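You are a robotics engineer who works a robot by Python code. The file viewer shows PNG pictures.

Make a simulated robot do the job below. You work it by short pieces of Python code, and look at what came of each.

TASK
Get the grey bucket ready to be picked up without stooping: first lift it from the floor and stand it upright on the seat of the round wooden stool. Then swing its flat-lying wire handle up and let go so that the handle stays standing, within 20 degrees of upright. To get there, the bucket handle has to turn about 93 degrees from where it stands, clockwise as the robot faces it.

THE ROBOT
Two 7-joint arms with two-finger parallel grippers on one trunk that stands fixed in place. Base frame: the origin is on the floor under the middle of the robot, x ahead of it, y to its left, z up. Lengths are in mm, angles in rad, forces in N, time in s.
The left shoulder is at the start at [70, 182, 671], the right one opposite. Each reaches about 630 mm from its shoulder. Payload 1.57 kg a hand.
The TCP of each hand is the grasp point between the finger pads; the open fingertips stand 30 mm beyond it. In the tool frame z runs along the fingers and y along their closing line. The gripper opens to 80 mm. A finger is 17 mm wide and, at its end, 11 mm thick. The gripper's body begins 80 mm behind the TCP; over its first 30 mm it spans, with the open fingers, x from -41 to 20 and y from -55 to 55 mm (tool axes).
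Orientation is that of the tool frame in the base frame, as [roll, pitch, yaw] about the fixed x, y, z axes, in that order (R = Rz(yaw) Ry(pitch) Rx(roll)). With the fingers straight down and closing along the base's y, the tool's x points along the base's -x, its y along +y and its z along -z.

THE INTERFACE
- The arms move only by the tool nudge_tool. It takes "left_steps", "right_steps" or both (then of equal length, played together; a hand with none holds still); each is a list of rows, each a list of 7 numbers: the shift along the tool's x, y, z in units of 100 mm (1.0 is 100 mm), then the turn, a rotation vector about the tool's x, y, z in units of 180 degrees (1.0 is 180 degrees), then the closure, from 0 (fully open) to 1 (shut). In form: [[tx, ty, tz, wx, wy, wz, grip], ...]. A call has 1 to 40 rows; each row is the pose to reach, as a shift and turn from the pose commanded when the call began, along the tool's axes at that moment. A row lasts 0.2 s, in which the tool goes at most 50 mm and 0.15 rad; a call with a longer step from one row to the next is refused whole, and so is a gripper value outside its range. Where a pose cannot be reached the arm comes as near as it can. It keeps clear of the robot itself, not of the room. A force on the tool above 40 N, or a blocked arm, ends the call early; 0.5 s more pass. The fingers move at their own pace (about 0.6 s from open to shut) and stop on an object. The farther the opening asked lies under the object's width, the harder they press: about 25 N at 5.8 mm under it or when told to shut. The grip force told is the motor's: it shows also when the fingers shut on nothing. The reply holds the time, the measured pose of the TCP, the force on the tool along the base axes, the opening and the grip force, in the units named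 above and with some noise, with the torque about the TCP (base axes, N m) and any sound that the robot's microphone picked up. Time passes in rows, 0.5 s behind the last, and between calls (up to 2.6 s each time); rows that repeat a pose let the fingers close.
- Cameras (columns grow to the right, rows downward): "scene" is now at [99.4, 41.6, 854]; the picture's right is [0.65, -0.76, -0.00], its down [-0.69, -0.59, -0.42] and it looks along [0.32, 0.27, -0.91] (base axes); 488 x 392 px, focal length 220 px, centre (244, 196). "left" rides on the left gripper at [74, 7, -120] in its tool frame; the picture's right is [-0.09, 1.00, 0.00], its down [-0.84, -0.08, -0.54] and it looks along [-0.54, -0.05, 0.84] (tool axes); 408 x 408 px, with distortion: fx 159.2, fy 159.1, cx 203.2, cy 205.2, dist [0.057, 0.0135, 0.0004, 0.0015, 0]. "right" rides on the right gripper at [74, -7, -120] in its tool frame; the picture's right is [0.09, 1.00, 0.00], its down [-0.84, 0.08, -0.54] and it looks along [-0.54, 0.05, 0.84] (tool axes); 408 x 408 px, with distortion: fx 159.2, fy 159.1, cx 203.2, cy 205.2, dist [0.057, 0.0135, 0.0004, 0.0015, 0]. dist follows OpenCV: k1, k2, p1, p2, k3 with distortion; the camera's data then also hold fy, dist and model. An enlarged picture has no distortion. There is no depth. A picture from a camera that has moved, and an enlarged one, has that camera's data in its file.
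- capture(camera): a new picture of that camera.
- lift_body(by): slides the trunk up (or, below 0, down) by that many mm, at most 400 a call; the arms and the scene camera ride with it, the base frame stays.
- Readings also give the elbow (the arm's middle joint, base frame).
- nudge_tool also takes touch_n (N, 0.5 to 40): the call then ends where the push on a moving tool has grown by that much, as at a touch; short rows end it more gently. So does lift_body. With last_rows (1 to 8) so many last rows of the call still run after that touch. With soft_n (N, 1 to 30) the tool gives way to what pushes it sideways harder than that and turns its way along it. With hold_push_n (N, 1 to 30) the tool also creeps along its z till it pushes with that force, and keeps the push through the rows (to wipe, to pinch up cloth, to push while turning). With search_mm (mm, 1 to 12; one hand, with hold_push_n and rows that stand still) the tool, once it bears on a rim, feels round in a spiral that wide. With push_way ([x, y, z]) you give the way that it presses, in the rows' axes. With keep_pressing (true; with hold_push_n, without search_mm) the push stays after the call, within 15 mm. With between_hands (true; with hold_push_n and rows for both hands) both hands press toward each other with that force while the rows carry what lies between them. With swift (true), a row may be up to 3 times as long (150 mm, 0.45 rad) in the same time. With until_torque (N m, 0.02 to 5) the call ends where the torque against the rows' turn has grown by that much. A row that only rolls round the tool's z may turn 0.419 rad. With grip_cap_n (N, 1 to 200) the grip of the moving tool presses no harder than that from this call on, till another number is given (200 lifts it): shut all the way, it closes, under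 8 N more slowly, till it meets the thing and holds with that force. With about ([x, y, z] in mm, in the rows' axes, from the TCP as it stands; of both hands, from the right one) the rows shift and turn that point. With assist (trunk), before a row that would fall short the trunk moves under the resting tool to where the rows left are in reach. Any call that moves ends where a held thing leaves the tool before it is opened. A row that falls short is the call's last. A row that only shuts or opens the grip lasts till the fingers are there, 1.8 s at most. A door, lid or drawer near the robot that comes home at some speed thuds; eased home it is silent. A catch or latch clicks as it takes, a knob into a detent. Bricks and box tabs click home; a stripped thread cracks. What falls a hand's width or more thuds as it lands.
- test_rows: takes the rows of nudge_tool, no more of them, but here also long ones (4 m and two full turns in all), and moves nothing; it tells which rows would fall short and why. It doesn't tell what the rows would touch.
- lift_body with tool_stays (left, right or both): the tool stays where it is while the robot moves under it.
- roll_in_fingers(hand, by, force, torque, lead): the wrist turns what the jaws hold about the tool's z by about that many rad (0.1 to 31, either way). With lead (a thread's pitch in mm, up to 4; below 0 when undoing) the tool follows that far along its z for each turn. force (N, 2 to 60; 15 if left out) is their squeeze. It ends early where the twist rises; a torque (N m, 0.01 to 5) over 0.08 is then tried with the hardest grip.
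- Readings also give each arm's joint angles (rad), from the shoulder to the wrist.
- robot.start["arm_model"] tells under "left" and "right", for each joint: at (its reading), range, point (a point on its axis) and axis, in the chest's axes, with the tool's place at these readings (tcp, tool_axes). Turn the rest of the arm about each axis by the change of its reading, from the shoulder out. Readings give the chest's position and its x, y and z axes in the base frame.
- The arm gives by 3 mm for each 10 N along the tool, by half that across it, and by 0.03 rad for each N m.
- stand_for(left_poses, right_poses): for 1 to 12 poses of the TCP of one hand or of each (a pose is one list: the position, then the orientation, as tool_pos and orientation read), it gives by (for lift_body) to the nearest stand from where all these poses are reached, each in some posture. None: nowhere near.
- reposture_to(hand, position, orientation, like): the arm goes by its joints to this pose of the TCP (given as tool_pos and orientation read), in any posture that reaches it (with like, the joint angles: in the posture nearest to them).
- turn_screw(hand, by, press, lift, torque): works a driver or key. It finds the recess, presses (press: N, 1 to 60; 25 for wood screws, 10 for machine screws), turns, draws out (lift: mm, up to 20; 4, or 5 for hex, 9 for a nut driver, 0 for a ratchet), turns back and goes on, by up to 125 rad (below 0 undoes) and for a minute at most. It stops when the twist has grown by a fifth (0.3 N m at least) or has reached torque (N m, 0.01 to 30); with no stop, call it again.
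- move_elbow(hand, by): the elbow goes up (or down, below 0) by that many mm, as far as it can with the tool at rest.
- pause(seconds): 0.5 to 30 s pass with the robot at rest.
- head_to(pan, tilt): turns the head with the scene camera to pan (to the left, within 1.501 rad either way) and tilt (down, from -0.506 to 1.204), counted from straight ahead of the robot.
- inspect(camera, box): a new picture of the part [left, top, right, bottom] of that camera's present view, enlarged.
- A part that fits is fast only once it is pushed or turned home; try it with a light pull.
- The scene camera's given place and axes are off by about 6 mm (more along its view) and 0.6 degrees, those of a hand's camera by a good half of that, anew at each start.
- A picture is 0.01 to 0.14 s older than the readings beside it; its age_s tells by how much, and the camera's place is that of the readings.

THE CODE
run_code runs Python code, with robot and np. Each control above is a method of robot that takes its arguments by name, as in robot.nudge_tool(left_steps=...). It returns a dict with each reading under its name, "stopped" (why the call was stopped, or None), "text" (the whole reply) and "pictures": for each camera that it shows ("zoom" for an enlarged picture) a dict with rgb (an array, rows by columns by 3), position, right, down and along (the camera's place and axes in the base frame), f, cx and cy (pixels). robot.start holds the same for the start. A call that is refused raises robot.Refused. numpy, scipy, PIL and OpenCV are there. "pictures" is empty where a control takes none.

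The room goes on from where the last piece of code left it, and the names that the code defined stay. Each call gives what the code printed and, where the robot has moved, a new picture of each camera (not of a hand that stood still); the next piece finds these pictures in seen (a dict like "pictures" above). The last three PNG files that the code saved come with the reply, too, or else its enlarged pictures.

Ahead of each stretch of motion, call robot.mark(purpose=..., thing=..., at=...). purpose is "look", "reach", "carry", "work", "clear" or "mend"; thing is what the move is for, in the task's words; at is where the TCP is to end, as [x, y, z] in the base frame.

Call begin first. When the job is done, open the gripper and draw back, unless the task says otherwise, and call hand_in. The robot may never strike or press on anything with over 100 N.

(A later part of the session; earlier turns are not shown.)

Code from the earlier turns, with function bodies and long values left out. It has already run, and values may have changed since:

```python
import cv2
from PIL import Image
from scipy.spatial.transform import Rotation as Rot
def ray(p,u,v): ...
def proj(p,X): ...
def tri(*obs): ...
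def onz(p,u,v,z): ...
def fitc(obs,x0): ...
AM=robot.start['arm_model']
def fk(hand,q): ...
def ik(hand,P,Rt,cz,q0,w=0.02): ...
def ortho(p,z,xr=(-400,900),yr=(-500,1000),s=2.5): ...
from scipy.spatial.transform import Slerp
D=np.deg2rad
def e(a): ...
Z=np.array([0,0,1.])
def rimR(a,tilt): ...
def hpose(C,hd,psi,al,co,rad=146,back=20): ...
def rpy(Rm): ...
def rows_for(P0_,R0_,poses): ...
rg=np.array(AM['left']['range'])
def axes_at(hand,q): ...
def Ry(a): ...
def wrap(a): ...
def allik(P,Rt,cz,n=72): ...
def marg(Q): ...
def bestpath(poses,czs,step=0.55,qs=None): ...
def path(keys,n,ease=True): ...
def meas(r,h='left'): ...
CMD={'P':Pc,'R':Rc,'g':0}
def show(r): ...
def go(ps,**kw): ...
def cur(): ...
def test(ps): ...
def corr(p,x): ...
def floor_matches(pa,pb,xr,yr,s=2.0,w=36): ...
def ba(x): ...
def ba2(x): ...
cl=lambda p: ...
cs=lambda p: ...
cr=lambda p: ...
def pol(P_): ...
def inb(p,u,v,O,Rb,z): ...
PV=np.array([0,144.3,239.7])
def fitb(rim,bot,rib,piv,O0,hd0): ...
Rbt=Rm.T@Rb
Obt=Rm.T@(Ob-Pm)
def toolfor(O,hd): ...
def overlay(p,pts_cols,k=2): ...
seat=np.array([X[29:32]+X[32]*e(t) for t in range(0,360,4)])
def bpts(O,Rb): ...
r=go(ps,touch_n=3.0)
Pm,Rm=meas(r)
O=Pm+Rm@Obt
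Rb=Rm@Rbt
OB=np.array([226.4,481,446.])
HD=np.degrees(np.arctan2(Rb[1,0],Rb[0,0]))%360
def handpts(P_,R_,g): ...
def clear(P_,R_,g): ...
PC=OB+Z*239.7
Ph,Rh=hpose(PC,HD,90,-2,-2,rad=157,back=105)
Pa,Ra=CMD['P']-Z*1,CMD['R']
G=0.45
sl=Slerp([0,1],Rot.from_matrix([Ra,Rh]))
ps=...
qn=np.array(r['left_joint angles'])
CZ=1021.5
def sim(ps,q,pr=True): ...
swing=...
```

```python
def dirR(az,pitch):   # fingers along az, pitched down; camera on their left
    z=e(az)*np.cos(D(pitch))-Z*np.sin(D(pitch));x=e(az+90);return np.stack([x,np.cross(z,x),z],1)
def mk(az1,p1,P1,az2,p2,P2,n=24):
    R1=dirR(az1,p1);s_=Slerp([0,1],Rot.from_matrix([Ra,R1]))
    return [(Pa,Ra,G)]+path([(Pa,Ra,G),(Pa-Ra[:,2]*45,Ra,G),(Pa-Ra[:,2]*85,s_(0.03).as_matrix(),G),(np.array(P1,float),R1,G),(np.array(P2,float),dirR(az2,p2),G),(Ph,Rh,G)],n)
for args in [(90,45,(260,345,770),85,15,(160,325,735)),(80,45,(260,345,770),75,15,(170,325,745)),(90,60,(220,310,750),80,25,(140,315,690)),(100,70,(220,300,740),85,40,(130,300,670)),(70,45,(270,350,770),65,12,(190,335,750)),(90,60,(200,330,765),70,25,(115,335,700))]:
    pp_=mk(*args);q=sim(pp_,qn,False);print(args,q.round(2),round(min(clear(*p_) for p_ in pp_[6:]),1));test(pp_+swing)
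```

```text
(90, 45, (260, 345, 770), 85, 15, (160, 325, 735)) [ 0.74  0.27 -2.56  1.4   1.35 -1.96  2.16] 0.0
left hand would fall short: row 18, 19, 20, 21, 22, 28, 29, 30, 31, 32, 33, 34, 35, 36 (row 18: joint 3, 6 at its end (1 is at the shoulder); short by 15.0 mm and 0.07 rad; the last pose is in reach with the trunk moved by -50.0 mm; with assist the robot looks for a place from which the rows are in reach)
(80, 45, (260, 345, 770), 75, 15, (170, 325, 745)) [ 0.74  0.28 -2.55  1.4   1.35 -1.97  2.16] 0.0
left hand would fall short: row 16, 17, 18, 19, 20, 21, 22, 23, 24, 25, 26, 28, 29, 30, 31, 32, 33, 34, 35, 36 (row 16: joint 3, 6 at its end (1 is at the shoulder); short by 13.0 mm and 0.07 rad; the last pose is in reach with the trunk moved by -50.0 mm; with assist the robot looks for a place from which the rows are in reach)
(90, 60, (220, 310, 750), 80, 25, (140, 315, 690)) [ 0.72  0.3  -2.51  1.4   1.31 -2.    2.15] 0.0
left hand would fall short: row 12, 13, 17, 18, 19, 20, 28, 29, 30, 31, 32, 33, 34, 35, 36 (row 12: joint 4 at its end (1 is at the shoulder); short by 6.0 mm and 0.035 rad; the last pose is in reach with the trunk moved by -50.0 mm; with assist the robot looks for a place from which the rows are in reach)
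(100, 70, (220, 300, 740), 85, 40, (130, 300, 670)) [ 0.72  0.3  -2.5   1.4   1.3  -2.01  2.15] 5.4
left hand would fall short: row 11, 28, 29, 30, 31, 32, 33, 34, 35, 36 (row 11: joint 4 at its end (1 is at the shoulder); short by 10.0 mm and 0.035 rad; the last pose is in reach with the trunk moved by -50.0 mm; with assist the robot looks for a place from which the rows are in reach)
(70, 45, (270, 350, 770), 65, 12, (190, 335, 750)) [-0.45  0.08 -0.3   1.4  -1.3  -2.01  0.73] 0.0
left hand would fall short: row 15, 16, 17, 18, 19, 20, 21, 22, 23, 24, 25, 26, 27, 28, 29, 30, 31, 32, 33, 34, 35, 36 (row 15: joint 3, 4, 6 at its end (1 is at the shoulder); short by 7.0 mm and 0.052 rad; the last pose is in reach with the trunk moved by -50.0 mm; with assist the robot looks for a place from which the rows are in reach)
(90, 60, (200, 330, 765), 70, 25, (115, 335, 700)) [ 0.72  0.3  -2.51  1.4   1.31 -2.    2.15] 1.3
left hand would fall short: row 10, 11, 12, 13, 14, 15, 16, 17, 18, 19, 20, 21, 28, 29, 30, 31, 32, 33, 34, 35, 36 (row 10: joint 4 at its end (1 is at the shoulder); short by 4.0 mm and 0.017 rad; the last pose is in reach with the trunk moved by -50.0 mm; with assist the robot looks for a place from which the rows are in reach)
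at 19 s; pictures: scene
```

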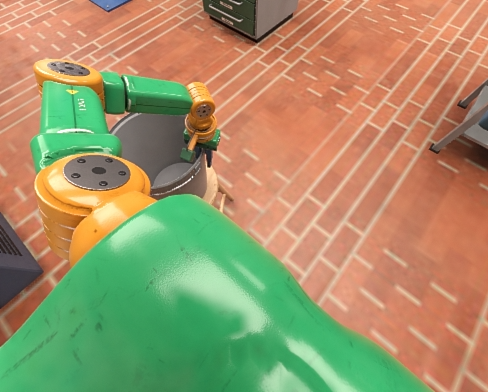

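```python
Q,E=allik(Pa,Ra,CZ,n=48);k=(Q[:,5]<0)&(E[:,2]<990);print(np.c_[Q[k].round(2),E[k].round()])
ps=[(Pa,Ra,G)]+path([(Pa,Ra,G),(Pa-Ra[:,2]*45,Ra,G),(Pa-Ra[:,2]*85,sl(0.02).as_matrix(),G),(np.array([275,325,772.]),sl(0.16).as_matrix(),G),(np.array([165,300,735.]),sl(0.6).as_matrix(),G),(Ph,Rh,G)],21)
print([round(clear(*p_)) for p_ in ps])
idx=np.argsort(np.where(k,E[:,2],1e9))[:7]
for i in idx: print(Q[i].round(2),E[i].round(),sim(ps,Q[i],False).round(2))
sim(ps+swing,Q[idx[0]])
qa=sim(ps[:7],qn,False);qb=np.array([-0.48,-0.1,-0.05,1.4,-1.54,-1.8,0.7])
for t in np.linspace(0,1,9):
    p_,R_,_=fk('left',qa+(qb-qa)*t);p_=p_+[1.7,0,CZ];print(p_.round(),R_[:,2].round(2),round(clear(p_,R_,G)))
```

```text
[[  0.14   0.41   0.35   1.64   0.22  -1.93   0.15 119.   275.   829.  ]
 [  0.11   0.5    0.28   1.64   0.34  -1.91   0.26 112.   291.   836.  ]
 [  0.08   0.59   0.2    1.64   0.45  -1.87   0.35 107.   306.   844.  ]
 [  0.06   0.68   0.11   1.64   0.56  -1.82   0.44 103.   320.   855.  ]
 [  0.06   0.77   0.03   1.64   0.67  -1.76   0.52 102.   334.   867.  ]
 [  0.06   0.86  -0.07   1.64   0.76  -1.7    0.6  101.   346.   880.  ]
 [  0.08   0.95  -0.18   1.64   0.86  -1.63   0.67 102.   357.   894.  ]
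 [  0.12   1.04  -0.3    1.64   0.94  -1.55   0.73 105.   367.   909.  ]
 [  0.19   1.13  -0.46   1.64   1.03  -1.47   0.79 110.   374.   925.  ]
 [  0.32   1.21  -0.67   1.64   1.1   -1.38   0.83 115.   380.   941.  ]
 [  0.52   1.27  -0.96   1.64   1.18  -1.29   0.88 123.   384.   957.  ]
 [  0.83   1.31  -1.34   1.64   1.25  -1.2    0.91 131.   387.   973.  ]
 [  1.18   1.31  -1.78   1.64   1.33  -1.1    0.94 141.   387.   988.  ]
 [  1.42  -0.15   2.08   1.64  -1.44  -0.96  -1.03 285.   169.   978.  ]
 [  1.34  -0.19   1.97   1.64  -1.37  -1.05  -1.01 281.   161.   963.  ]
 [  1.25  -0.22   1.86   1.64  -1.29  -1.15  -0.99 275.   155.   947.  ]
 [  1.16  -0.24   1.75   1.64  -1.22  -1.24  -0.95 268.   151.   930.  ]
 [  1.06  -0.25   1.63   1.64  -1.14  -1.33  -0.91 259.   149.   915.  ]
 [  0.97  -0.25   1.51   1.64  -1.07  -1.42  -0.87 250.   149.   899.  ]
 [  0.87  -0.24   1.4    1.64  -0.99  -1.51  -0.82 239.   151.   885.  ]
 [  0.78  -0.22   1.29   1.64  -0.9   -1.59  -0.76 228.   155.   871.  ]
 [  0.69  -0.19   1.17   1.64  -0.81  -1.66  -0.69 216.   161.   859.  ]
 [  0.61  -0.15   1.07   1.64  -0.72  -1.73  -0.62 204.   169.   848.  ]
 [  0.53  -0.1    0.96   1.64  -0.62  -1.79  -0.54 192.   178.   839.  ]
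 [  0.45  -0.04   0.87   1.64  -0.51  -1.84  -0.46 180.   189.   831.  ]
 [  0.39   0.02   0.77   1.64  -0.4   -1.89  -0.36 168.   201.   826.  ]
 [  0.33   0.09   0.68   1.64  -0.28  -1.92  -0.27 156.   215.   822.  ]
 [  0.27   0.16   0.6    1.64  -0.16  -1.94  -0.16 145.   229.   821.  ]
 [  0.22   0.24   0.51   1.64  -0.03  -1.95  -0.06 135.   244.   822.  ]
 [  0.18   0.32   0.43   1.64   0.09  -1.95   0.05 126.   260.   824.  ]]
[0, 0, 0, 0, 15, 32, 39, 41, 41, 40, 37, 33, 29, 27, 24, 22, 20, 18, 17, 17, 17, 17]
[ 0.27  0.16  0.6   1.64 -0.16 -1.94 -0.16] [145. 229. 821.] [-0.48 -0.15 -0.    1.4  -1.59 -1.76  0.7 ]
[ 0.22  0.24  0.51  1.64 -0.03 -1.95 -0.06] [135. 244. 822.] [-0.48 -0.15 -0.    1.4  -1.59 -1.76  0.7 ]
[ 0.33  0.09  0.68  1.64 -0.28 -1.92 -0.27] [156. 215. 822.] [-0.48 -0.15 -0.    1.4  -1.59 -1.76  0.7 ]
[ 0.18  0.32  0.43  1.64  0.09 -1.95  0.05] [126. 260. 824.] [ 0.72  0.3  -2.5   1.4   1.3  -2.01  2.15]
[ 0.39  0.02  0.77  1.64 -0.4  -1.89 -0.36] [168. 201. 826.] [-0.48 -0.15 -0.    1.4  -1.59 -1.76  0.7 ]
[ 0.14  0.41  0.35  1.64  0.22 -1.93  0.15] [119. 275. 829.] [ 0.72  0.3  -2.5   1.4   1.3  -2.01  2.15]
[ 0.45 -0.04  0.87  1.64 -0.51 -1.84 -0.46] [180. 189. 831.] [-0.48 -0.15 -0.    1.4  -1.59 -1.76  0.7 ]
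0 [ 0.27  0.16  0.6   1.64 -0.16 -1.94 -0.16] [145. 229. 821.] [304. 343. 876.] 0.0
2 [ 0.38  0.07  0.7   1.71 -0.35 -2.01 -0.32] [166. 211. 826.] [305. 341. 898.] 0.0
4 [ 0.73 -0.14  0.92  1.84 -0.89 -2.01 -0.73] [227. 168. 868.] [311. 331. 956.] 0.0
6 [ 0.66 -0.33  0.75  2.05 -1.11 -1.98 -0.75] [213. 125. 864.] [305. 270. 971.] 0.0
8 [ 0.33 -0.4   0.4   2.22 -1.19 -2.   -0.59] [156. 104. 835.] [286. 207. 952.] 0.0
10 [ 0.02 -0.4   0.14  2.28 -1.26 -1.95 -0.41] [ 97.  99. 820.] [260. 165. 920.] 0.0
12 [-0.25 -0.39 -0.    2.27 -1.34 -1.85 -0.2 ] [ 42.  99. 820.] [232. 141. 879.] 0.0
14 [-0.44 -0.34 -0.06  2.16 -1.41 -1.76  0.04] [  3. 108. 826.] [205. 128. 832.] 0.0
16 [-0.53 -0.27 -0.07  1.96 -1.48 -1.72  0.27] [-16. 121. 829.] [181. 124. 780.] 0.0
18 [-0.53 -0.2  -0.03  1.68 -1.55 -1.73  0.5 ] [-19. 137. 826.] [157. 130. 725.] 0.0
20 [-0.49 -0.16 -0.01  1.44 -1.59 -1.75  0.67] [-11. 147. 821.] [140. 139. 686.] 0.0
22 [-0.51  0.02  0.13  1.42 -1.45 -1.6   0.68] [-16. 188. 820.] [129. 215. 680.] 0.0
24 [-0.63  0.03  0.13  1.8  -1.43 -1.64  0.06] [-40. 191. 832.] [136. 217. 734.] 0.0
26 [-0.6   0.08  0.14  2.03 -1.41 -1.69 -0.57] [-34. 202. 829.] [163. 222. 782.] 0.0
28 [-0.43  0.16  0.14  2.09 -1.39 -1.74 -1.17] [  1. 219. 817.] [203. 231. 817.] 0.0
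30 [-0.19  0.23  0.11  1.97 -1.36 -1.76 -1.66] [ 53. 234. 809.] [254. 242. 834.] 0.0
32 [ 0.07  0.09 -0.13  2.03 -1.66 -1.9  -2.12] [108. 198. 806.] [292. 168. 886.] 0.0
[280. 330. 772.] [-0.12  0.29 -0.95] 39
[338. 332. 756.] [ 0.08  0.42 -0.9 ] 31
[379. 323. 740.] [ 0.23  0.5  -0.83] 40
[396. 317. 722.] [ 0.32  0.58 -0.75] 52
[385. 321. 701.] [ 0.31  0.67 -0.67] 39
[343. 334. 678.] [ 0.21  0.79 -0.58] 0
[272. 349. 661.] [ 0.05  0.89 -0.44] 0
[184. 356. 661.] [-0.12  0.96 -0.25] 0
[ 96. 349. 681.] [-0.2   0.98  0.  ] 14
at 19 s; pictures: none, as the robot has not moved
```

```python
robot.mark(purpose='clear',thing='grey bucket',at=list(Pa))
r=go([(Pa,Ra,G)])
robot.mark(purpose='reach',thing='wire handle',at=list(swing[0][0]))
r=robot.move_elbow(hand='left',by=-165);show(r)
test(ps+swing)
```

```text
None {'t': 20.5, 'left_tool_pos': [291.3, 364.8, 665.2], 'left_orientation': [3.016, -0.007, -2.633], 'left_force': [0.3, -0.4, 0.5], 'left_wrist_torque': [-0.02, 0.01, 0.0], 'left_grip_width': 44.2, 'left_grasp_force': 0.2, 'left_joint angles': [0.962, 1.312, -1.511, 1.651, 1.276, -1.162, 0.935], 'left_elbow': [134.5, 386.1, 978.2], 'chest position': [2.8, 1.3, 1021.7]}
left joints allow a turn about the tool's z of: [3.84, -2.094]
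err [ 1.  -0.6 -2. ] [ 0.     0.002 -0.004]
None {'t': 22.9, 'left_tool_pos': [290.8, 364.6, 664.9], 'left_orientation': [3.02, -0.006, -2.632], 'left_force': [0.6, -0.3, -0.1], 'left_wrist_torque': [0.04, 0.01, -0.01], 'left_grip_width': 44.2, 'left_grasp_force': 0.1, 'left_joint angles': [0.136, 0.391, 0.368, 1.655, 0.199, -1.939, 0.141], 'left_elbow': [117.0, 271.0, 828.5], 'chest position': [2.3, 0.6, 1021.5]}
left hand would fall short: row 25, 26, 27, 28, 29, 30, 31, 32, 33 (row 25: joint 3, 6 at its end (1 is at the shoulder); short by 14.0 mm and 0.087 rad; the last pose is in reach with the trunk moved by -50.0 mm; with assist the robot looks for a place from which the rows are in reach)
at 23 s; pictures: scene, left
```

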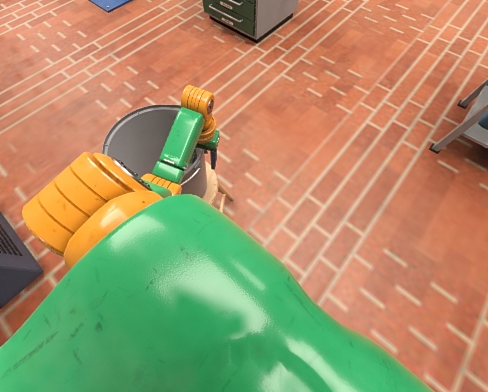

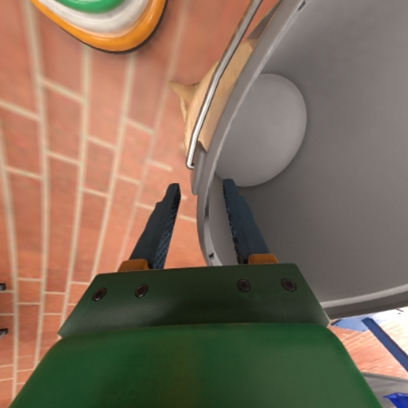

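```python
qn=np.array(r['left_joint angles']);L3=seen['left']
prof=np.array([(101+28*z/244,z) for z in np.arange(0,244,2.)]+[(rr,244) for rr in np.arange(128,140,1.)]+[(rr,z) for z in np.arange(244,260,1.) for rr in (136,139)])
def clear2(P_,R_,g):
    v=handpts(P_,R_,g)-OB;rz=np.c_[np.hypot(v[:,0],v[:,1]),v[:,2]]
    d=np.linalg.norm(rz[:,None]-prof[None],axis=2).min()
    wire=np.array([146*e(HD+t)+Z*237 for t in range(-90,91,2)]);dw=np.linalg.norm(v[:,None]-wire[None],axis=2).min()-3
    return min(d,dw)
def tip(R_,az,deg): return Rot.from_rotvec(np.cross(-Z,e(az))*D(deg)).as_matrix()@R_
cands={}
for az,t1,t2 in ((100,18,32),(110,18,32),(90,18,32),(110,24,36),(100,14,28),(120,18,32)):
    R1=tip(Ra,az,t1);R2_=tip(Ra,az,t2);s_=Slerp([0,1],Rot.from_matrix([R2_,Rh]))
    pp_=path([cur(),(Pa+Z*42+e(300)*2,R1,0.3),(Pa+Z*80+e(300)*14+e(210)*8,R2_,0.3),(np.array([185,300,732.]),s_(0.45).as_matrix(),0.4),(Ph,Rh,G)],19)
    cands[az,t1,t2]=pp_
    print(az,t1,t2,sim(pp_,qn,False).round(2),[round(clear2(*p_)) for p_ in pp_]);test(pp_+swing)
```

```text
100 18 32 [ 0.73  0.29 -2.53  1.4   1.32 -1.99  2.15] [15, 17, 19, 18, 15, 10, 11, 12, 14, 15, 19, 21, 23, 23, 23, 23, 25, 27, 26]
left hand would fall short: row 22, 23, 24, 25, 26, 27, 28, 29, 30 (row 22: joint 3, 6 at its end (1 is at the shoulder); short by 13.0 mm and 0.087 rad; the last pose is in reach with the trunk moved by -50.0 mm; with assist the robot looks for a place from which the rows are in reach)
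110 18 32 [ 0.72  0.29 -2.52  1.4   1.32 -1.99  2.15] [15, 17, 19, 18, 15, 9, 10, 12, 13, 14, 19, 22, 23, 24, 23, 24, 25, 27, 26]
left hand would fall short: row 22, 23, 24, 25, 26, 27, 28, 29, 30 (row 22: joint 3, 6 at its end (1 is at the shoulder); short by 13.0 mm and 0.087 rad; the last pose is in reach with the trunk moved by -50.0 mm; with assist the robot looks for a place from which the rows are in reach)
90 18 32 [ 0.73  0.29 -2.53  1.4   1.33 -1.99  2.15] [15, 17, 19, 18, 15, 11, 12, 14, 16, 16, 20, 22, 23, 23, 23, 23, 25, 27, 26]
left hand would fall short: row 22, 23, 24, 25, 26, 27, 28, 29, 30 (row 22: joint 3, 6 at its end (1 is at the shoulder); short by 13.0 mm and 0.087 rad; the last pose is in reach with the trunk moved by -50.0 mm; with assist the robot looks for a place from which the rows are in reach)
110 24 36 [ 0.73  0.29 -2.53  1.4   1.33 -1.99  2.15] [15, 16, 18, 19, 17, 15, 6, 7, 11, 13, 15, 19, 22, 23, 23, 23, 25, 27, 26]
left hand would fall short: row 22, 23, 24, 25, 26, 27, 28, 29, 30 (row 22: joint 3, 6 at its end (1 is at the shoulder); short by 13.0 mm and 0.087 rad; the last pose is in reach with the trunk moved by -50.0 mm; with assist the robot looks for a place from which the rows are in reach)
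100 14 28 [ 0.72  0.3  -2.52  1.4   1.32 -1.99  2.15] [15, 17, 19, 17, 13, 13, 15, 16, 16, 19, 21, 23, 24, 24, 23, 24, 26, 26, 26]
left hand would fall short: row 22, 23, 24, 25, 26, 27, 28, 29, 30 (row 22: joint 3, 6 at its end (1 is at the shoulder); short by 13.0 mm and 0.087 rad; the last pose is in reach with the trunk moved by -50.0 mm; with assist the robot looks for a place from which the rows are in reach)
120 18 32 [ 0.72  0.3  -2.52  1.4   1.32 -2.    2.15] [15, 17, 19, 18, 15, 9, 10, 11, 13, 15, 20, 23, 24, 24, 24, 24, 26, 27, 26]
left hand would fall short: row 22, 23, 24, 25, 26, 27, 28, 29, 30 (row 22: joint 3, 6 at its end (1 is at the shoulder); short by 13.0 mm and 0.087 rad; the last pose is in reach with the trunk moved by -50.0 mm; with assist the robot looks for a place from which the rows are in reach)
at 23 s; pictures: scene
```

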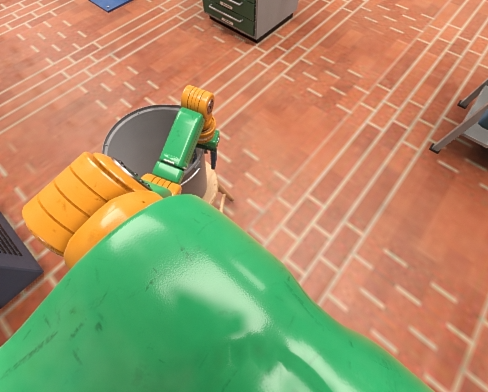

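```python
q=qn
for i,(P_,R_,g) in enumerate(cands[110,24,36]):
    q,ep,er,pts=ik('left',P_,R_,CZ,q);print(i,q.round(2),pts[3].round(),pts[5].round(),round(ep,1))
```

```text
0 [ 0.14  0.39  0.35  1.65  0.18 -1.94  0.15] [120. 273. 828.] [305. 340. 876.] 0.0
1 [ 0.14  0.39  0.32  1.67  0.14 -1.96  0.17] [120. 272. 828.] [308. 331. 877.] 0.0
2 [ 0.15  0.39  0.25  1.7   0.07 -1.98  0.21] [122. 270. 828.] [313. 316. 879.] 0.0
3 [ 0.14  0.54  0.05  1.72  0.19 -2.01  0.42] [120. 294. 840.] [318. 299. 881.] 0.0
4 [ 0.23  0.75 -0.26  1.73  0.42 -2.01  0.71] [128. 327. 868.] [325. 282. 884.] 0.0
5 [ 0.43  0.91 -0.63  1.74  0.61 -2.01  0.94] [148. 345. 898.] [334. 264. 889.] 0.0
6 [ 0.76  0.98 -1.05  1.74  0.8  -2.01  1.14] [173. 352. 929.] [342. 244. 897.] 0.0
7 [ 1.07  0.97 -1.46  1.75  0.97 -2.01  1.3 ] [196. 349. 956.] [346. 223. 901.] 0.0
8 [ 1.27  0.91 -1.76  1.81  1.1  -2.01  1.48] [214. 340. 974.] [336. 198. 896.] 0.0
9 [ 1.36  0.82 -1.97  1.89  1.21 -2.01  1.67] [229. 327. 980.] [315. 172. 882.] 0.0
10 [ 1.36  0.71 -2.11  1.96  1.29 -2.01  1.87] [242. 310. 974.] [287. 147. 861.] 0.0
11 [ 1.29  0.6  -2.21  1.98  1.34 -2.01  2.04] [250. 289. 957.] [256. 127. 836.] 0.0
12 [ 1.2   0.49 -2.28  1.95  1.37 -2.01  2.17] [252. 270. 936.] [228. 114. 809.] 0.0
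13 [ 1.1   0.42 -2.34  1.88  1.38 -2.01  2.23] [247. 256. 915.] [204. 110. 781.] 0.0
14 [ 1.    0.37 -2.4   1.78  1.38 -2.01  2.25] [237. 247. 895.] [184. 112. 753.] 0.0
15 [ 0.9   0.34 -2.45  1.66  1.36 -2.    2.23] [225. 240. 877.] [165. 120. 725.] 0.0
16 [ 0.81  0.31 -2.49  1.53  1.34 -2.    2.2 ] [212. 236. 863.] [150. 130. 701.] 0.0
17 [ 0.75  0.3  -2.52  1.44  1.33 -1.99  2.17] [202. 233. 854.] [141. 138. 686.] 0.0
18 [ 0.73  0.29 -2.53  1.4   1.33 -1.99  2.15] [199. 232. 851.] [137. 141. 680.] 0.0
at 23 s; pictures: none, as the robot has not moved
```

```python
import time
_ax=np.array([np.array(a_)/np.linalg.norm(a_) for a_ in AM['left']['axis']]);_pt=np.array(AM['left']['point']);_at=np.array(AM['left']['at'])
_K=[np.array([[0,-a_[2],a_[1]],[a_[2],0,-a_[0]],[-a_[1],a_[0],0]]) for a_ in _ax];_K2=[k_@k_ for k_ in _K];_tcp=np.array(AM['left']['tcp']);_ta=np.array(AM['left']['tool_axes']).T;I3=np.eye(3)
def fkj(q):
    Rm=I3;t=np.zeros(3);A=np.zeros((7,3));Pp=np.zeros((7,3));s=np.sin(q-_at);c_=1-np.cos(q-_at)
    for i in range(7):
        A[i]=Rm@_ax[i];Pp[i]=Rm@_pt[i]+t;Rm=Rm@(I3+s[i]*_K[i]+c_[i]*_K2[i]);t=Pp[i]-Rm@_pt[i]
    p=Rm@_tcp+t;return p+[1.7,0,CZ],Rm@_ta,np.vstack([np.cross(A,p-Pp).T/200,A.T]),Pp+[1.7,0,CZ]
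def fsim(ps,q):
    Q=[];me=0;EE=[]
    for P_,R_,g in ps:
        for it in range(4):
            p,Rm,J,Pp=fkj(q);M=R_@Rm.T;er=np.r_[(P_-p)/200,0.5*np.array([M[2,1]-M[1,2],M[0,2]-M[2,0],M[1,0]-M[0,1]])]
            dq=J.T@np.linalg.solve(J@J.T+1e-3*np.eye(6),er);qq=np.clip(q+dq,rg[:,0],rg[:,1]);sat=np.abs(qq-q-dq)>1e-9
            if sat.any():
                d0=(qq-q)*sat;J2=J*~sat;dq=d0+J2.T@np.linalg.solve(J2@J2.T+1e-3*np.eye(6),er-J@d0);qq=np.clip(q+dq,rg[:,0],rg[:,1])
            q=qq
        me=max(me,np.linalg.norm(er));Q.append(q);EE.append(Pp[3])
    return np.array(Q),me,np.array(EE)
def mkp(x,n=20):
    R1=tip(Ra,x[0],x[1]);R2_=tip(Ra,x[5],x[6]);s_=Slerp([0,1],Rot.from_matrix([R2_,Rh]))
    return path([cur(),(Pa+Z*x[2]+e(300)*x[3]+e(210)*x[4],R1,0.25),(Pa+Z*x[7]+e(300)*x[8]+e(210)*x[9],R2_,0.25),(np.array(x[10:13]),s_(np.clip(x[13],0,1)).as_matrix(),0.35),(Ph,Rh,G)],n)
def cost(x):
    pp_=mkp(x);Q,me,EE=fsim(pp_,qn);cl_=min(clear2(*p_) for p_ in pp_[:16])
    i=np.argmax(Q[:,5]<-1.985) if (Q[:,5]<-1.985).any() else len(Q)-1
    return 30*max(0,Q[i,4]+0.1)+30*max(0,Q[max(i-1,0),4]+0.1)+100*max(0,me-0.005)+max(0,10-cl_)+np.linalg.norm(np.diff(Q,axis=0),axis=1).sum()+np.linalg.norm(np.diff([p_[0] for p_ in pp_],axis=0),axis=1).sum()/100+0.05*max(0,135-EE[:,1].min())
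mu=np.array([80,22,20,0,0, 80,36,70,18,8, 185,300,730,0.45]);sd=np.array([20,6,10,4,12, 20,8,10,8,15, 20,12,12,0.1]);rng=np.random.default_rng(0);t0=time.time();allx=[]
while time.time()-t0<45:
    xs=mu+sd*rng.standard_normal((50,14));cs_=np.array([cost(x) for x in xs]);allx+=list(zip(cs_,map(tuple,xs)));el=xs[np.argsort(cs_)[:10]];sd=0.75*sd+0.25*np.sqrt(((el-mu)**2).mean(0));mu=el.mean(0)
allx.sort();xb=np.array(allx[0][1]);print(len(allx),allx[0][0],xb.round(1))
pp_=mkp(xb);Q,me,EE=fsim(pp_,qn)
for p_,q,E_ in zip(pp_,Q,EE): print(p_[0].round(),p_[1][:,2].round(2),q.round(2),E_.round(),round(clear2(*p_)))
test(pp_+swing)
```

```text
1550 4.980759831019222 [ 99.6  20.5  11.3   5.5   8.2  91.8  49.1  46.8  24.3  53.4 210.2 300.  701.1   0.4]
[290. 365. 667.] [-0.07  0.12 -0.99] [ 0.14  0.39  0.35  1.65  0.18 -1.94  0.15] [119. 272. 828.] 15
[290. 364. 668.] [-0.08  0.17 -0.98] [ 0.13  0.38  0.32  1.68  0.14 -1.94  0.18] [118. 270. 826.] 14
[289. 363. 670.] [-0.1   0.25 -0.96] [ 0.12  0.37  0.25  1.71  0.06 -1.95  0.22] [117. 266. 825.] 14
[288. 361. 672.] [-0.11  0.33 -0.94] [ 0.12  0.36  0.17  1.74 -0.03 -1.96  0.27] [116. 262. 823.] 14
[286. 358. 677.] [-0.12  0.41 -0.9 ] [ 0.11  0.35  0.1   1.77 -0.12 -1.98  0.32] [115. 258. 821.] 14
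[285. 353. 683.] [-0.12  0.5  -0.86] [ 0.09  0.34  0.02  1.81 -0.21 -2.    0.38] [112. 254. 819.] 14
[282. 348. 692.] [-0.11  0.58 -0.81] [ 0.07  0.22  0.02  1.86 -0.44 -1.99  0.32] [108. 230. 811.] 13
[278. 341. 700.] [-0.09  0.65 -0.75] [ 0.04  0.2  -0.06  1.9  -0.57 -2.01  0.36] [101. 223. 808.] 13
[272. 333. 707.] [-0.08  0.72 -0.69] [ 0.    0.15 -0.12  1.93 -0.72 -2.    0.37] [ 94. 211. 805.] 14
[264. 325. 713.] [-0.08  0.78 -0.62] [-0.03  0.11 -0.18  1.93 -0.85 -2.01  0.39] [ 86. 202. 804.] 15
[254. 316. 714.] [-0.09  0.83 -0.56] [-0.06  0.07 -0.23  1.9  -0.98 -2.01  0.41] [ 78. 191. 803.] 14
[241. 308. 711.] [-0.12  0.86 -0.49] [-0.1   0.02 -0.27  1.84 -1.08 -2.01  0.43] [ 70. 181. 802.] 12
[225. 302. 706.] [-0.14  0.89 -0.42] [-0.14 -0.01 -0.3   1.77 -1.17 -2.01  0.44] [ 61. 173. 802.] 12
[206. 300. 700.] [-0.17  0.92 -0.35] [-0.19 -0.03 -0.31  1.71 -1.24 -2.01  0.47] [ 51. 168. 803.] 12
[185. 304. 695.] [-0.19  0.94 -0.28] [-0.25 -0.03 -0.31  1.65 -1.28 -2.01  0.5 ] [ 38. 169. 805.] 11
[161. 312. 690.] [-0.2   0.96 -0.2 ] [-0.31 -0.01 -0.31  1.6  -1.31 -2.01  0.55] [ 25. 173. 807.] 12
[136. 324. 686.] [-0.2   0.97 -0.13] [-0.37  0.02 -0.3   1.54 -1.32 -2.    0.61] [ 11. 179. 810.] 15
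[114. 336. 683.] [-0.21  0.98 -0.06] [-0.42  0.04 -0.29  1.47 -1.32 -2.    0.67] [  1. 185. 813.] 21
[100. 343. 681.] [-0.21  0.98 -0.02] [-0.45  0.06 -0.28  1.42 -1.32 -1.99  0.71] [ -4. 188. 815.] 24
[ 94. 346. 680.] [-0.2   0.98  0.  ] [-0.45  0.06 -0.27  1.4  -1.32 -1.99  0.73] [ -6. 189. 816.] 26
every row is in reach
at 23 s; pictures: scene
```

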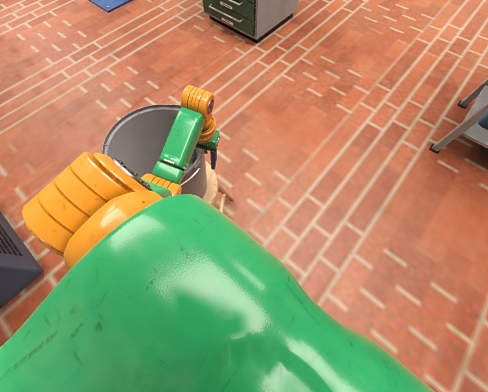

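```python
print(min(clear2(*p_) for p_ in mkp(xb,80)))
robot.mark(purpose='reach',thing='wire handle',at=list(swing[0][0]))
r=go(pp_)
L4=None
h1=robot.inspect(camera='left',box=[130,70,290,230])['pictures']['zoom']
```

```text
11.109863804880394
None {'t': 28.1, 'left_tool_pos': [94.0, 347.1, 678.8], 'left_orientation': [1.578, 0.037, -2.938], 'left_force': [1.0, -0.9, 0.0], 'left_wrist_torque': [-0.04, 0.0, -0.01], 'left_grip_width': 45.1, 'left_grasp_force': 0.0, 'left_joint angles': [-0.48, -0.127, -0.033, 1.395, -1.56, -1.784, 0.707], 'left_elbow': [-10.5, 152.3, 819.9], 'chest position': [1.1, 0.8, 1021.8]}
left joints allow a turn about the tool's z of: [3.665, -2.269]
err [-0.3  1.  -1.4] [-0.007 -0.004 -0.003]
at 28 s; pictures: scene, left, 064_zoom.png
```

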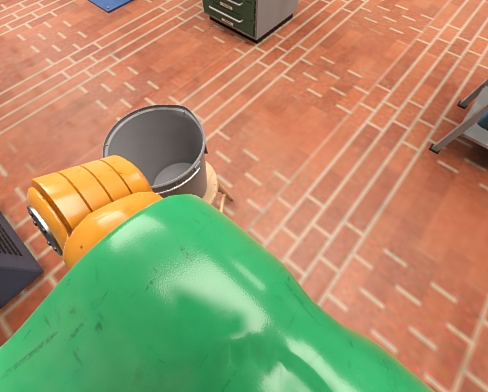

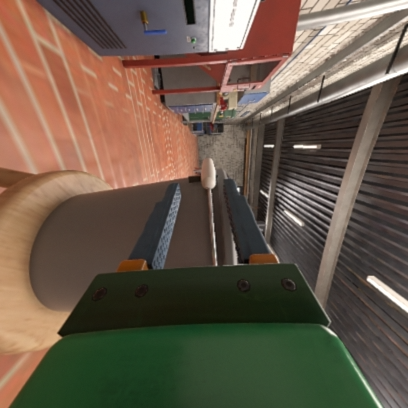

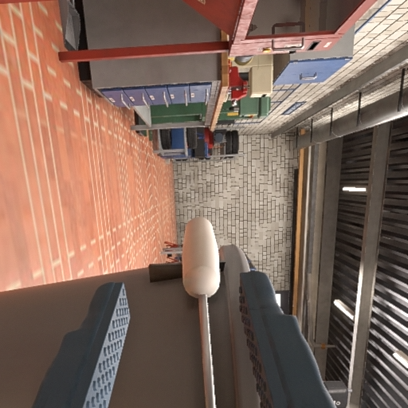

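```python
L4=seen['left']
h2=robot.inspect(camera='left',box=[175,145,245,215])['pictures']['zoom']
s4=robot.inspect(camera='scene',box=[92,95,232,207])['pictures']['zoom']
Rb=Rot.from_rotvec([0,0,D(HD)]).as_matrix()
def grip_pts(al,rad=147,rr=8):
    c_=PC+rad*(e(HD)*np.cos(D(al))+Z*np.sin(D(al)))
    return np.array([c_+s*e(HD+90)+rr*(e(HD)*np.cos(t)+Z*np.sin(t)) for s in(-39,39) for t in np.linspace(0,2*np.pi,30)]+[c_+44*e(HD+90)])
rib=np.array([OB+138*e(HD)+Z*z for z in range(198,260,2)])
Image.fromarray(np.hstack([overlay(cl(h2),[(grip_pts(-2),(0,0,255)),(bpts(OB,Rb),(255,0,0)),(rib,(0,255,0))]),overlay(cl(L4),[(seat,(0,0,255)),(bpts(OB,Rb),(255,0,0))])])).save('o.png')
Image.fromarray(overlay(cs(s4),[(seat,(0,0,255)),(bpts(OB,Rb),(255,0,0)),(OB+Rb@PV,(0,255,0))])).save('o2.png')
```

```text
at 28 s; pictures: o.png, o2.png
```

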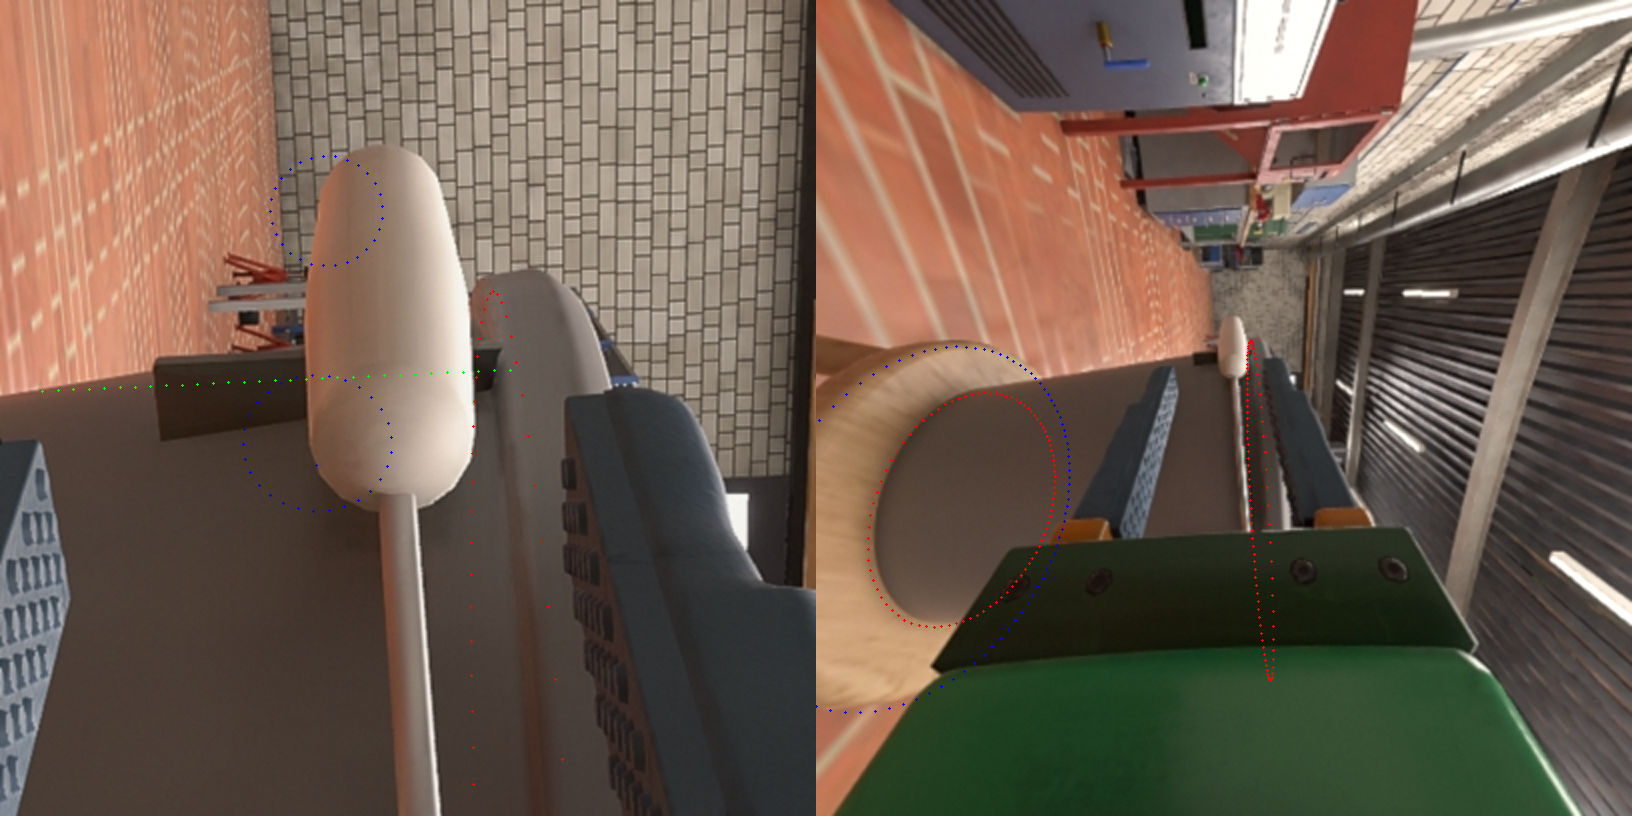

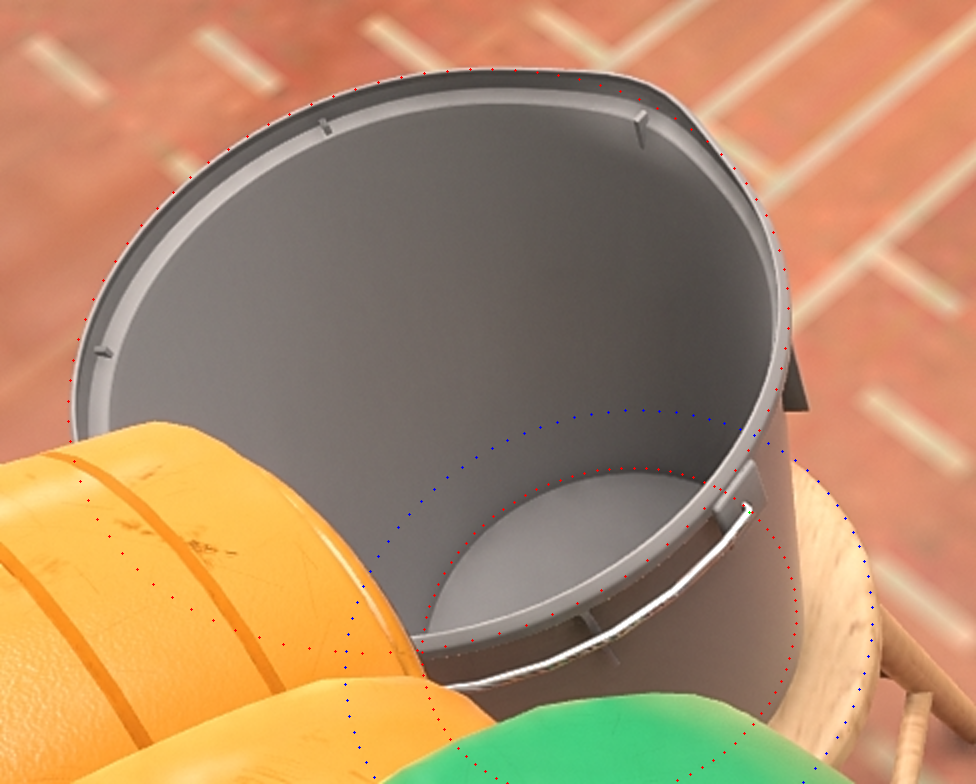

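```python
def oncyl(p,u,v,rad):
    o,d=ray(p,u,v);o2=o[:2]-OB[:2];A=d[:2]@d[:2];B=o2@d[:2];C=o2@o2-rad*rad;t=(-B-np.sqrt(max(B*B-A*C,0)))/A;return Rb.T@(o+t*d-OB)
Pm,Rm=meas(r)
tips2=np.array([Pm+Rm@np.array([sx*8.5,sy*22.5,30]) for sy in(-1,1) for sx in(1,-1)]);print(proj(cl(h2),tips2)*2)
for u,v in((203,300),(206,350),(210,407)): print('wire',oncyl(cl(h1),u,v,146).round(1))
print('wire',oncyl(cl(L4),215,264,146).round(1))
for (u,v),s in(((392/2,425/2),36),((378/2,207/2),-36)):
    o,d=ray(cl(h2),u,v);o=Rb.T@(o-OB);d=Rb.T@d;print('grip',(o+d*(s-o[1])/d[1]).round(1))
h3=robot.inspect(camera='left',box=[175,200,245,270])['pictures']['zoom']
r4=robot.inspect(camera='right',box=[295,45,408,158])['pictures']['zoom']
Image.fromarray(np.hstack([cv2.resize(h3['rgb'],None,fx=2,fy=2),cv2.resize(r4['rgb'],None,fx=2,fy=2)])).save('o.png')
Image.fromarray(cv2.resize(L3['rgb'][130:210,150:250],None,fx=8,fy=8,interpolation=cv2.INTER_CUBIC)).save('o2.png')
```

```text
[[ 14.8686172  444.01707415]
 [ 48.23893624 612.31602877]
 [531.29929147 401.74512815]
 [537.31004219 574.67045927]]
wire [139.5  43.1 243.1]
wire [128.2  69.8 243.6]
wire [113.8  91.5 244.3]
wire [ 89.7 115.2 246. ]
grip [147.4  36.  242.7]
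grip [148.2 -36.  242. ]
at 28 s; pictures: o.png, o2.png
```

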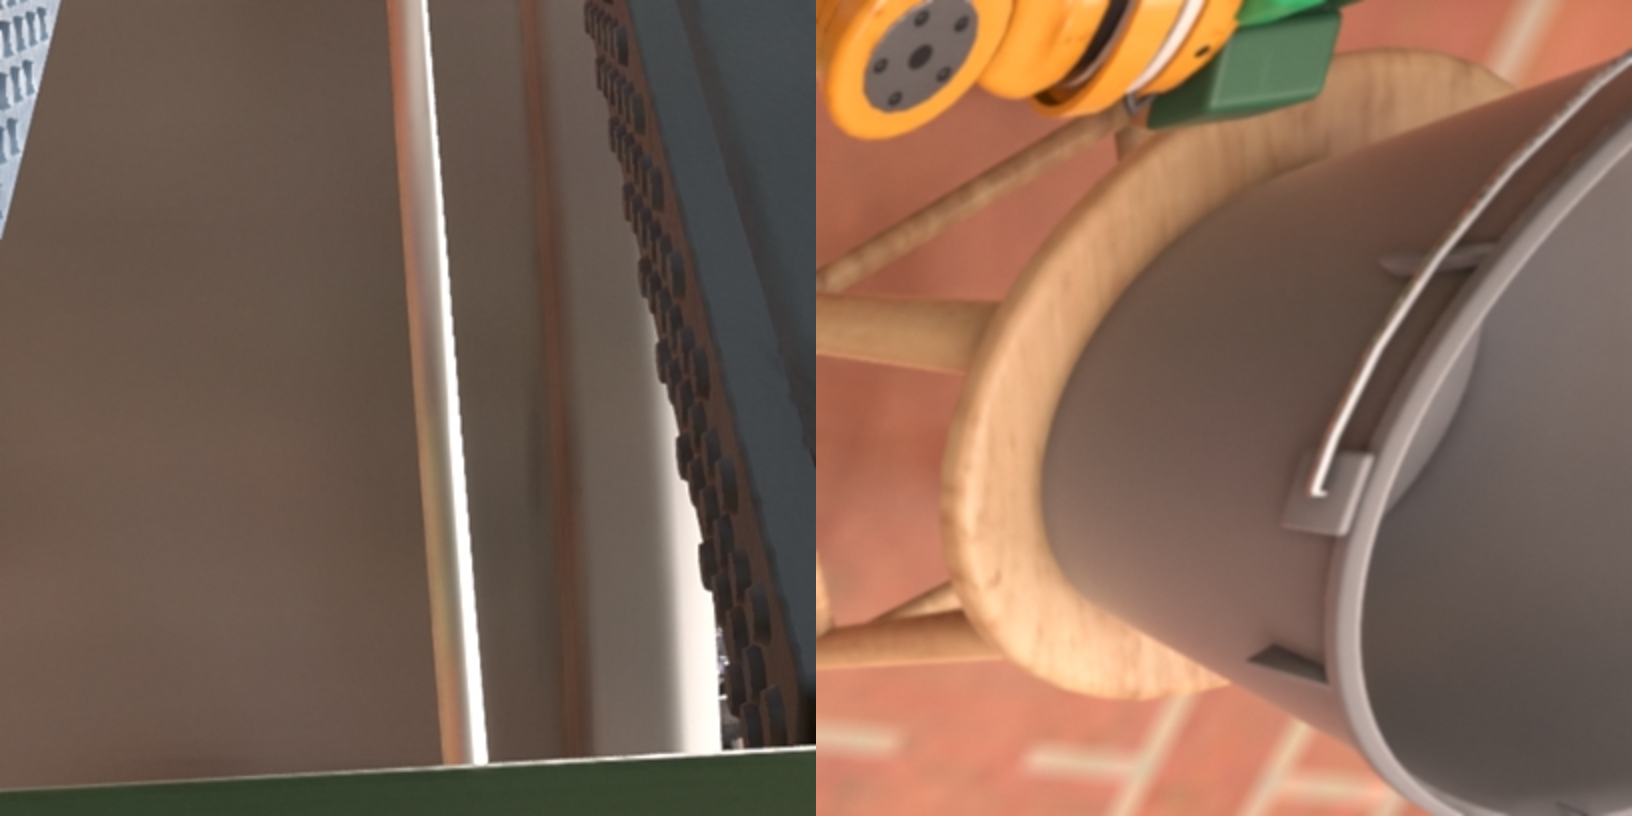

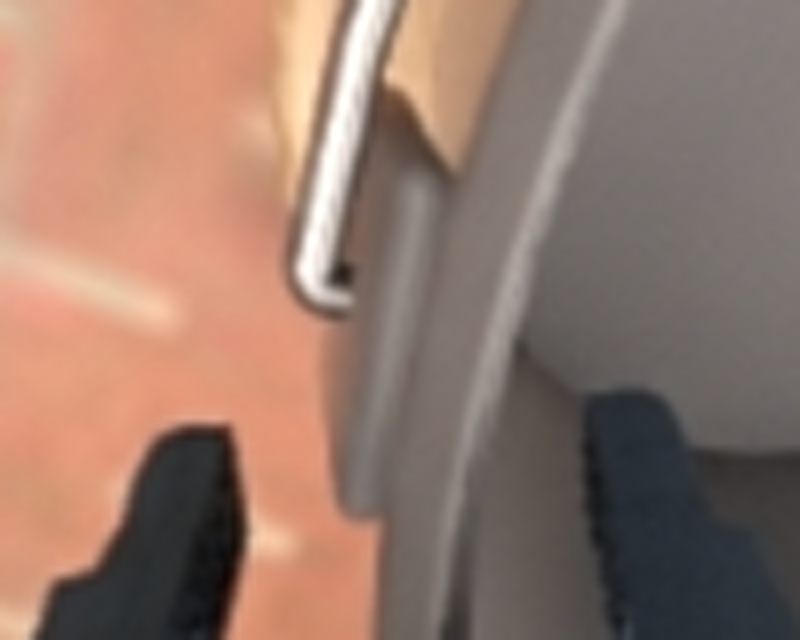

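```python
t_=tri((cr(r4),(1316-816)/2,494/2),(cs(s4),748/2,508/2),(cl(L3),150+312/8-0.5,130+290/8-0.5));print(t_,Rb.T@(t_[0]-OB))
PC=OB+Z*248.5;PSI=93
Pk,Rk=hpose(PC,HD,PSI,-3,-3,rad=154,back=40)
ps=path([cur(),(Pk,Rk,G)],5)
test(ps+[hpose(PC,HD,PSI,al,al,rad=154,back=40)+(G,) for al in np.linspace(-2,92,10)]+[hpose(PC,HD,PSI,90,90,rad=200,back=110)+(G,)])
r_prev=r
r=go(ps)
h5=robot.inspect(camera='left',box=[150,140,260,250])['pictures']['zoom']
Image.fromarray(cv2.resize(h5['rgb'],None,fx=2,fy=2)).save('o.png')
```

```text
(array([254.8, 340.1, 690.5]), [1.0, 1.4, 1.1]) [  1.00128709 143.73018968 244.5       ]
every row is in reach
None {'t': 29.4, 'left_tool_pos': [85.4, 412.0, 683.4], 'left_orientation': [1.576, 0.05, -2.886], 'left_force': [0.5, -0.8, 0.5], 'left_wrist_torque': [-0.03, 0.01, 0.03], 'left_grip_width': 45.1, 'left_grasp_force': 0.1, 'left_joint angles': [-0.49, 0.007, 0.106, 1.449, -1.429, -1.672, 0.663], 'left_elbow': [-15.4, 185.0, 818.3], 'chest position': [1.1, 1.1, 1021.8]}
left joints allow a turn about the tool's z of: [3.665, -2.269]
err [-0.7  1.1 -3.1] [-0.003  0.002 -0.003]
at 29 s; pictures: scene, left, o.png
```

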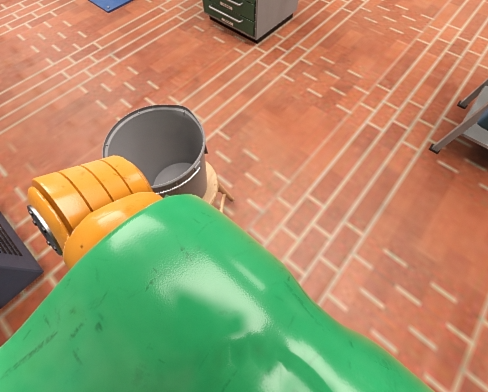

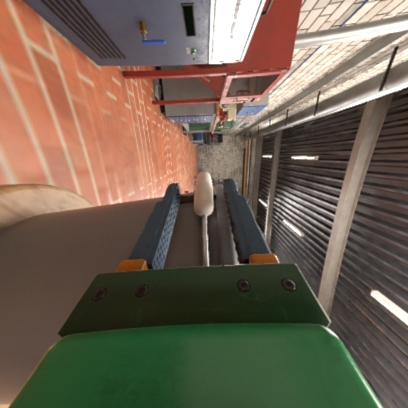

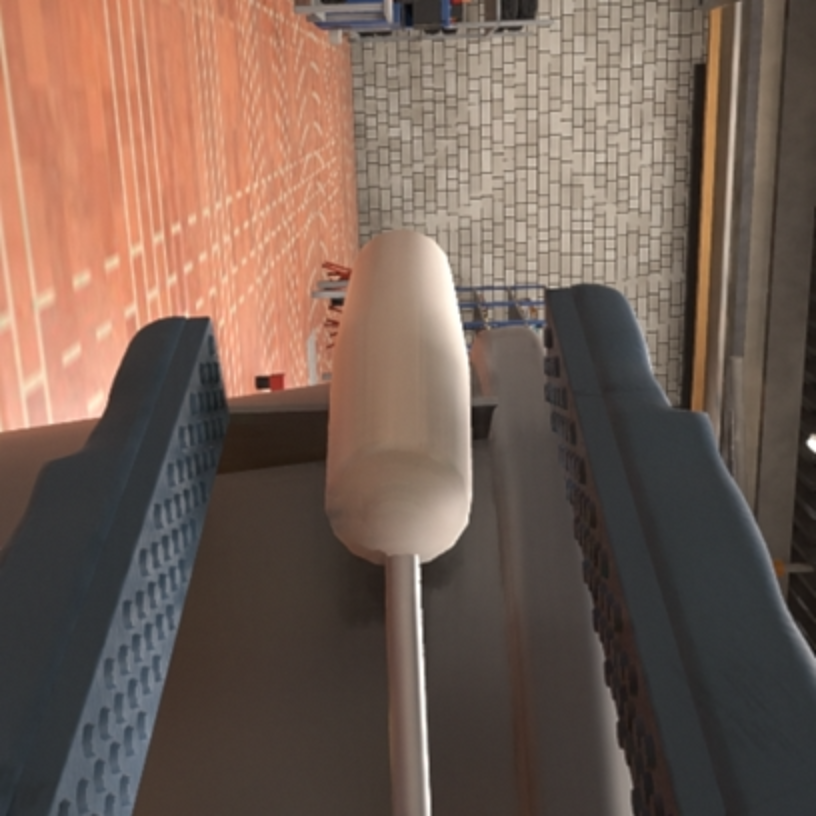

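```python
Pm,Rm=meas(r)
for n,o in dict(wire_end=[(cl(h2),398/2,494/2),(cl(h5),403/2,555/2)],far=[(cl(h2),378/2,207/2),(cl(h5),402/2,277/2)],near=[(cl(h2),392/2,440/2),(cl(h5),399/2,503/2)],ribbot_out=[(cl(h2),156/2,365/2),(cl(h5),205/2,414/2)],ribtop=[(cl(h2),502/2,350/2),(cl(h5),495/2,404/2)]).items():
    t_=tri(*o);print(n,t_,(Rb.T@(t_[0]-OB)).round(1),'tool',(Rm.T@(t_[0]-Pm)).round(1))
def intool(p,u,v,z):
    o,d=ray(p,u,v);o=Rm.T@(o-Pm);d=Rm.T@d;return (o+d*(z-o[2])/d[2]).round(1)
for u,v in((209,318),(229,405),(547,291)): print('tip',intool(cl(h5),u/2,v/2,30))
print(h5['f'],[intool(cl(h5),403/2,557/2,z) for z in(-10,-5,0,5)],[intool(cl(h5),402/2,277/2,z+79) for z in(-10,-5,0,5)])
```

```text
wire_end (array([ 97.6, 417.1, 689.2]), [0.1, 0.1]) [139.1  36.2 243.2] tool [-13.4   5.1   1.8]
far (array([ 78.3, 524.5, 688. ]), [0.1, 0.1]) [136.1 -72.9 242. ] tool [-21.8   4.1 110.6]
near (array([ 93.1, 424.1, 688.7]), [0.0, 0.0]) [142.1  28.5 242.7] tool [-10.8   4.8   9.7]
ribbot_out (array([ 89.4, 457.9, 658.1]), [0.3, 0.3]) [138.8  -5.4 212.1] tool [-14.2 -25.8  43.5]
ribtop (array([ 92.2, 471. , 704.1]), [0.1, 0.1]) [133.4 -17.6 258.1] tool [-22.5  19.9  55.3]
tip [  8.2 -19.7  30. ]
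tip [ -5.4 -19.1  30. ]
tip [ 8.3 26.4 30. ]
594.5 [array([ -5.1,   5.9, -10. ]), array([-8.7,  5.6, -5. ]), array([-12.4,   5.3,   0. ]), array([-16. ,   4.9,   5. ])] [array([-4.3,  5.7, 69. ]), array([-6.4,  5.5, 74. ]), array([-8.5,  5.3, 79. ]), array([-10.6,   5.1,  84. ])]
at 29 s; pictures: none, as the robot has not moved
```

```python
h6=robot.inspect(camera='left',box=[172,162,238,228])['pictures']['zoom']
def sil(p,rect):
    im=cv2.resize(np.ascontiguousarray(p['rgb']),None,fx=2,fy=2,interpolation=cv2.INTER_CUBIC);return im
Image.fromarray(np.hstack([cv2.resize(h2['rgb'][50:290,120:270],None,fx=4,fy=4,interpolation=cv2.INTER_CUBIC),cv2.resize(h6['rgb'][40:360,100:300],None,fx=3,fy=3,interpolation=cv2.INTER_CUBIC)])).save('o.png')
print(h2['f'],h6['f'],h2['position'],h6['position'])
```

```text
932.0 987.4 [ 45.7 213.  684. ] [ 44.4 275.6 688.4]
at 29 s; pictures: o.png
```

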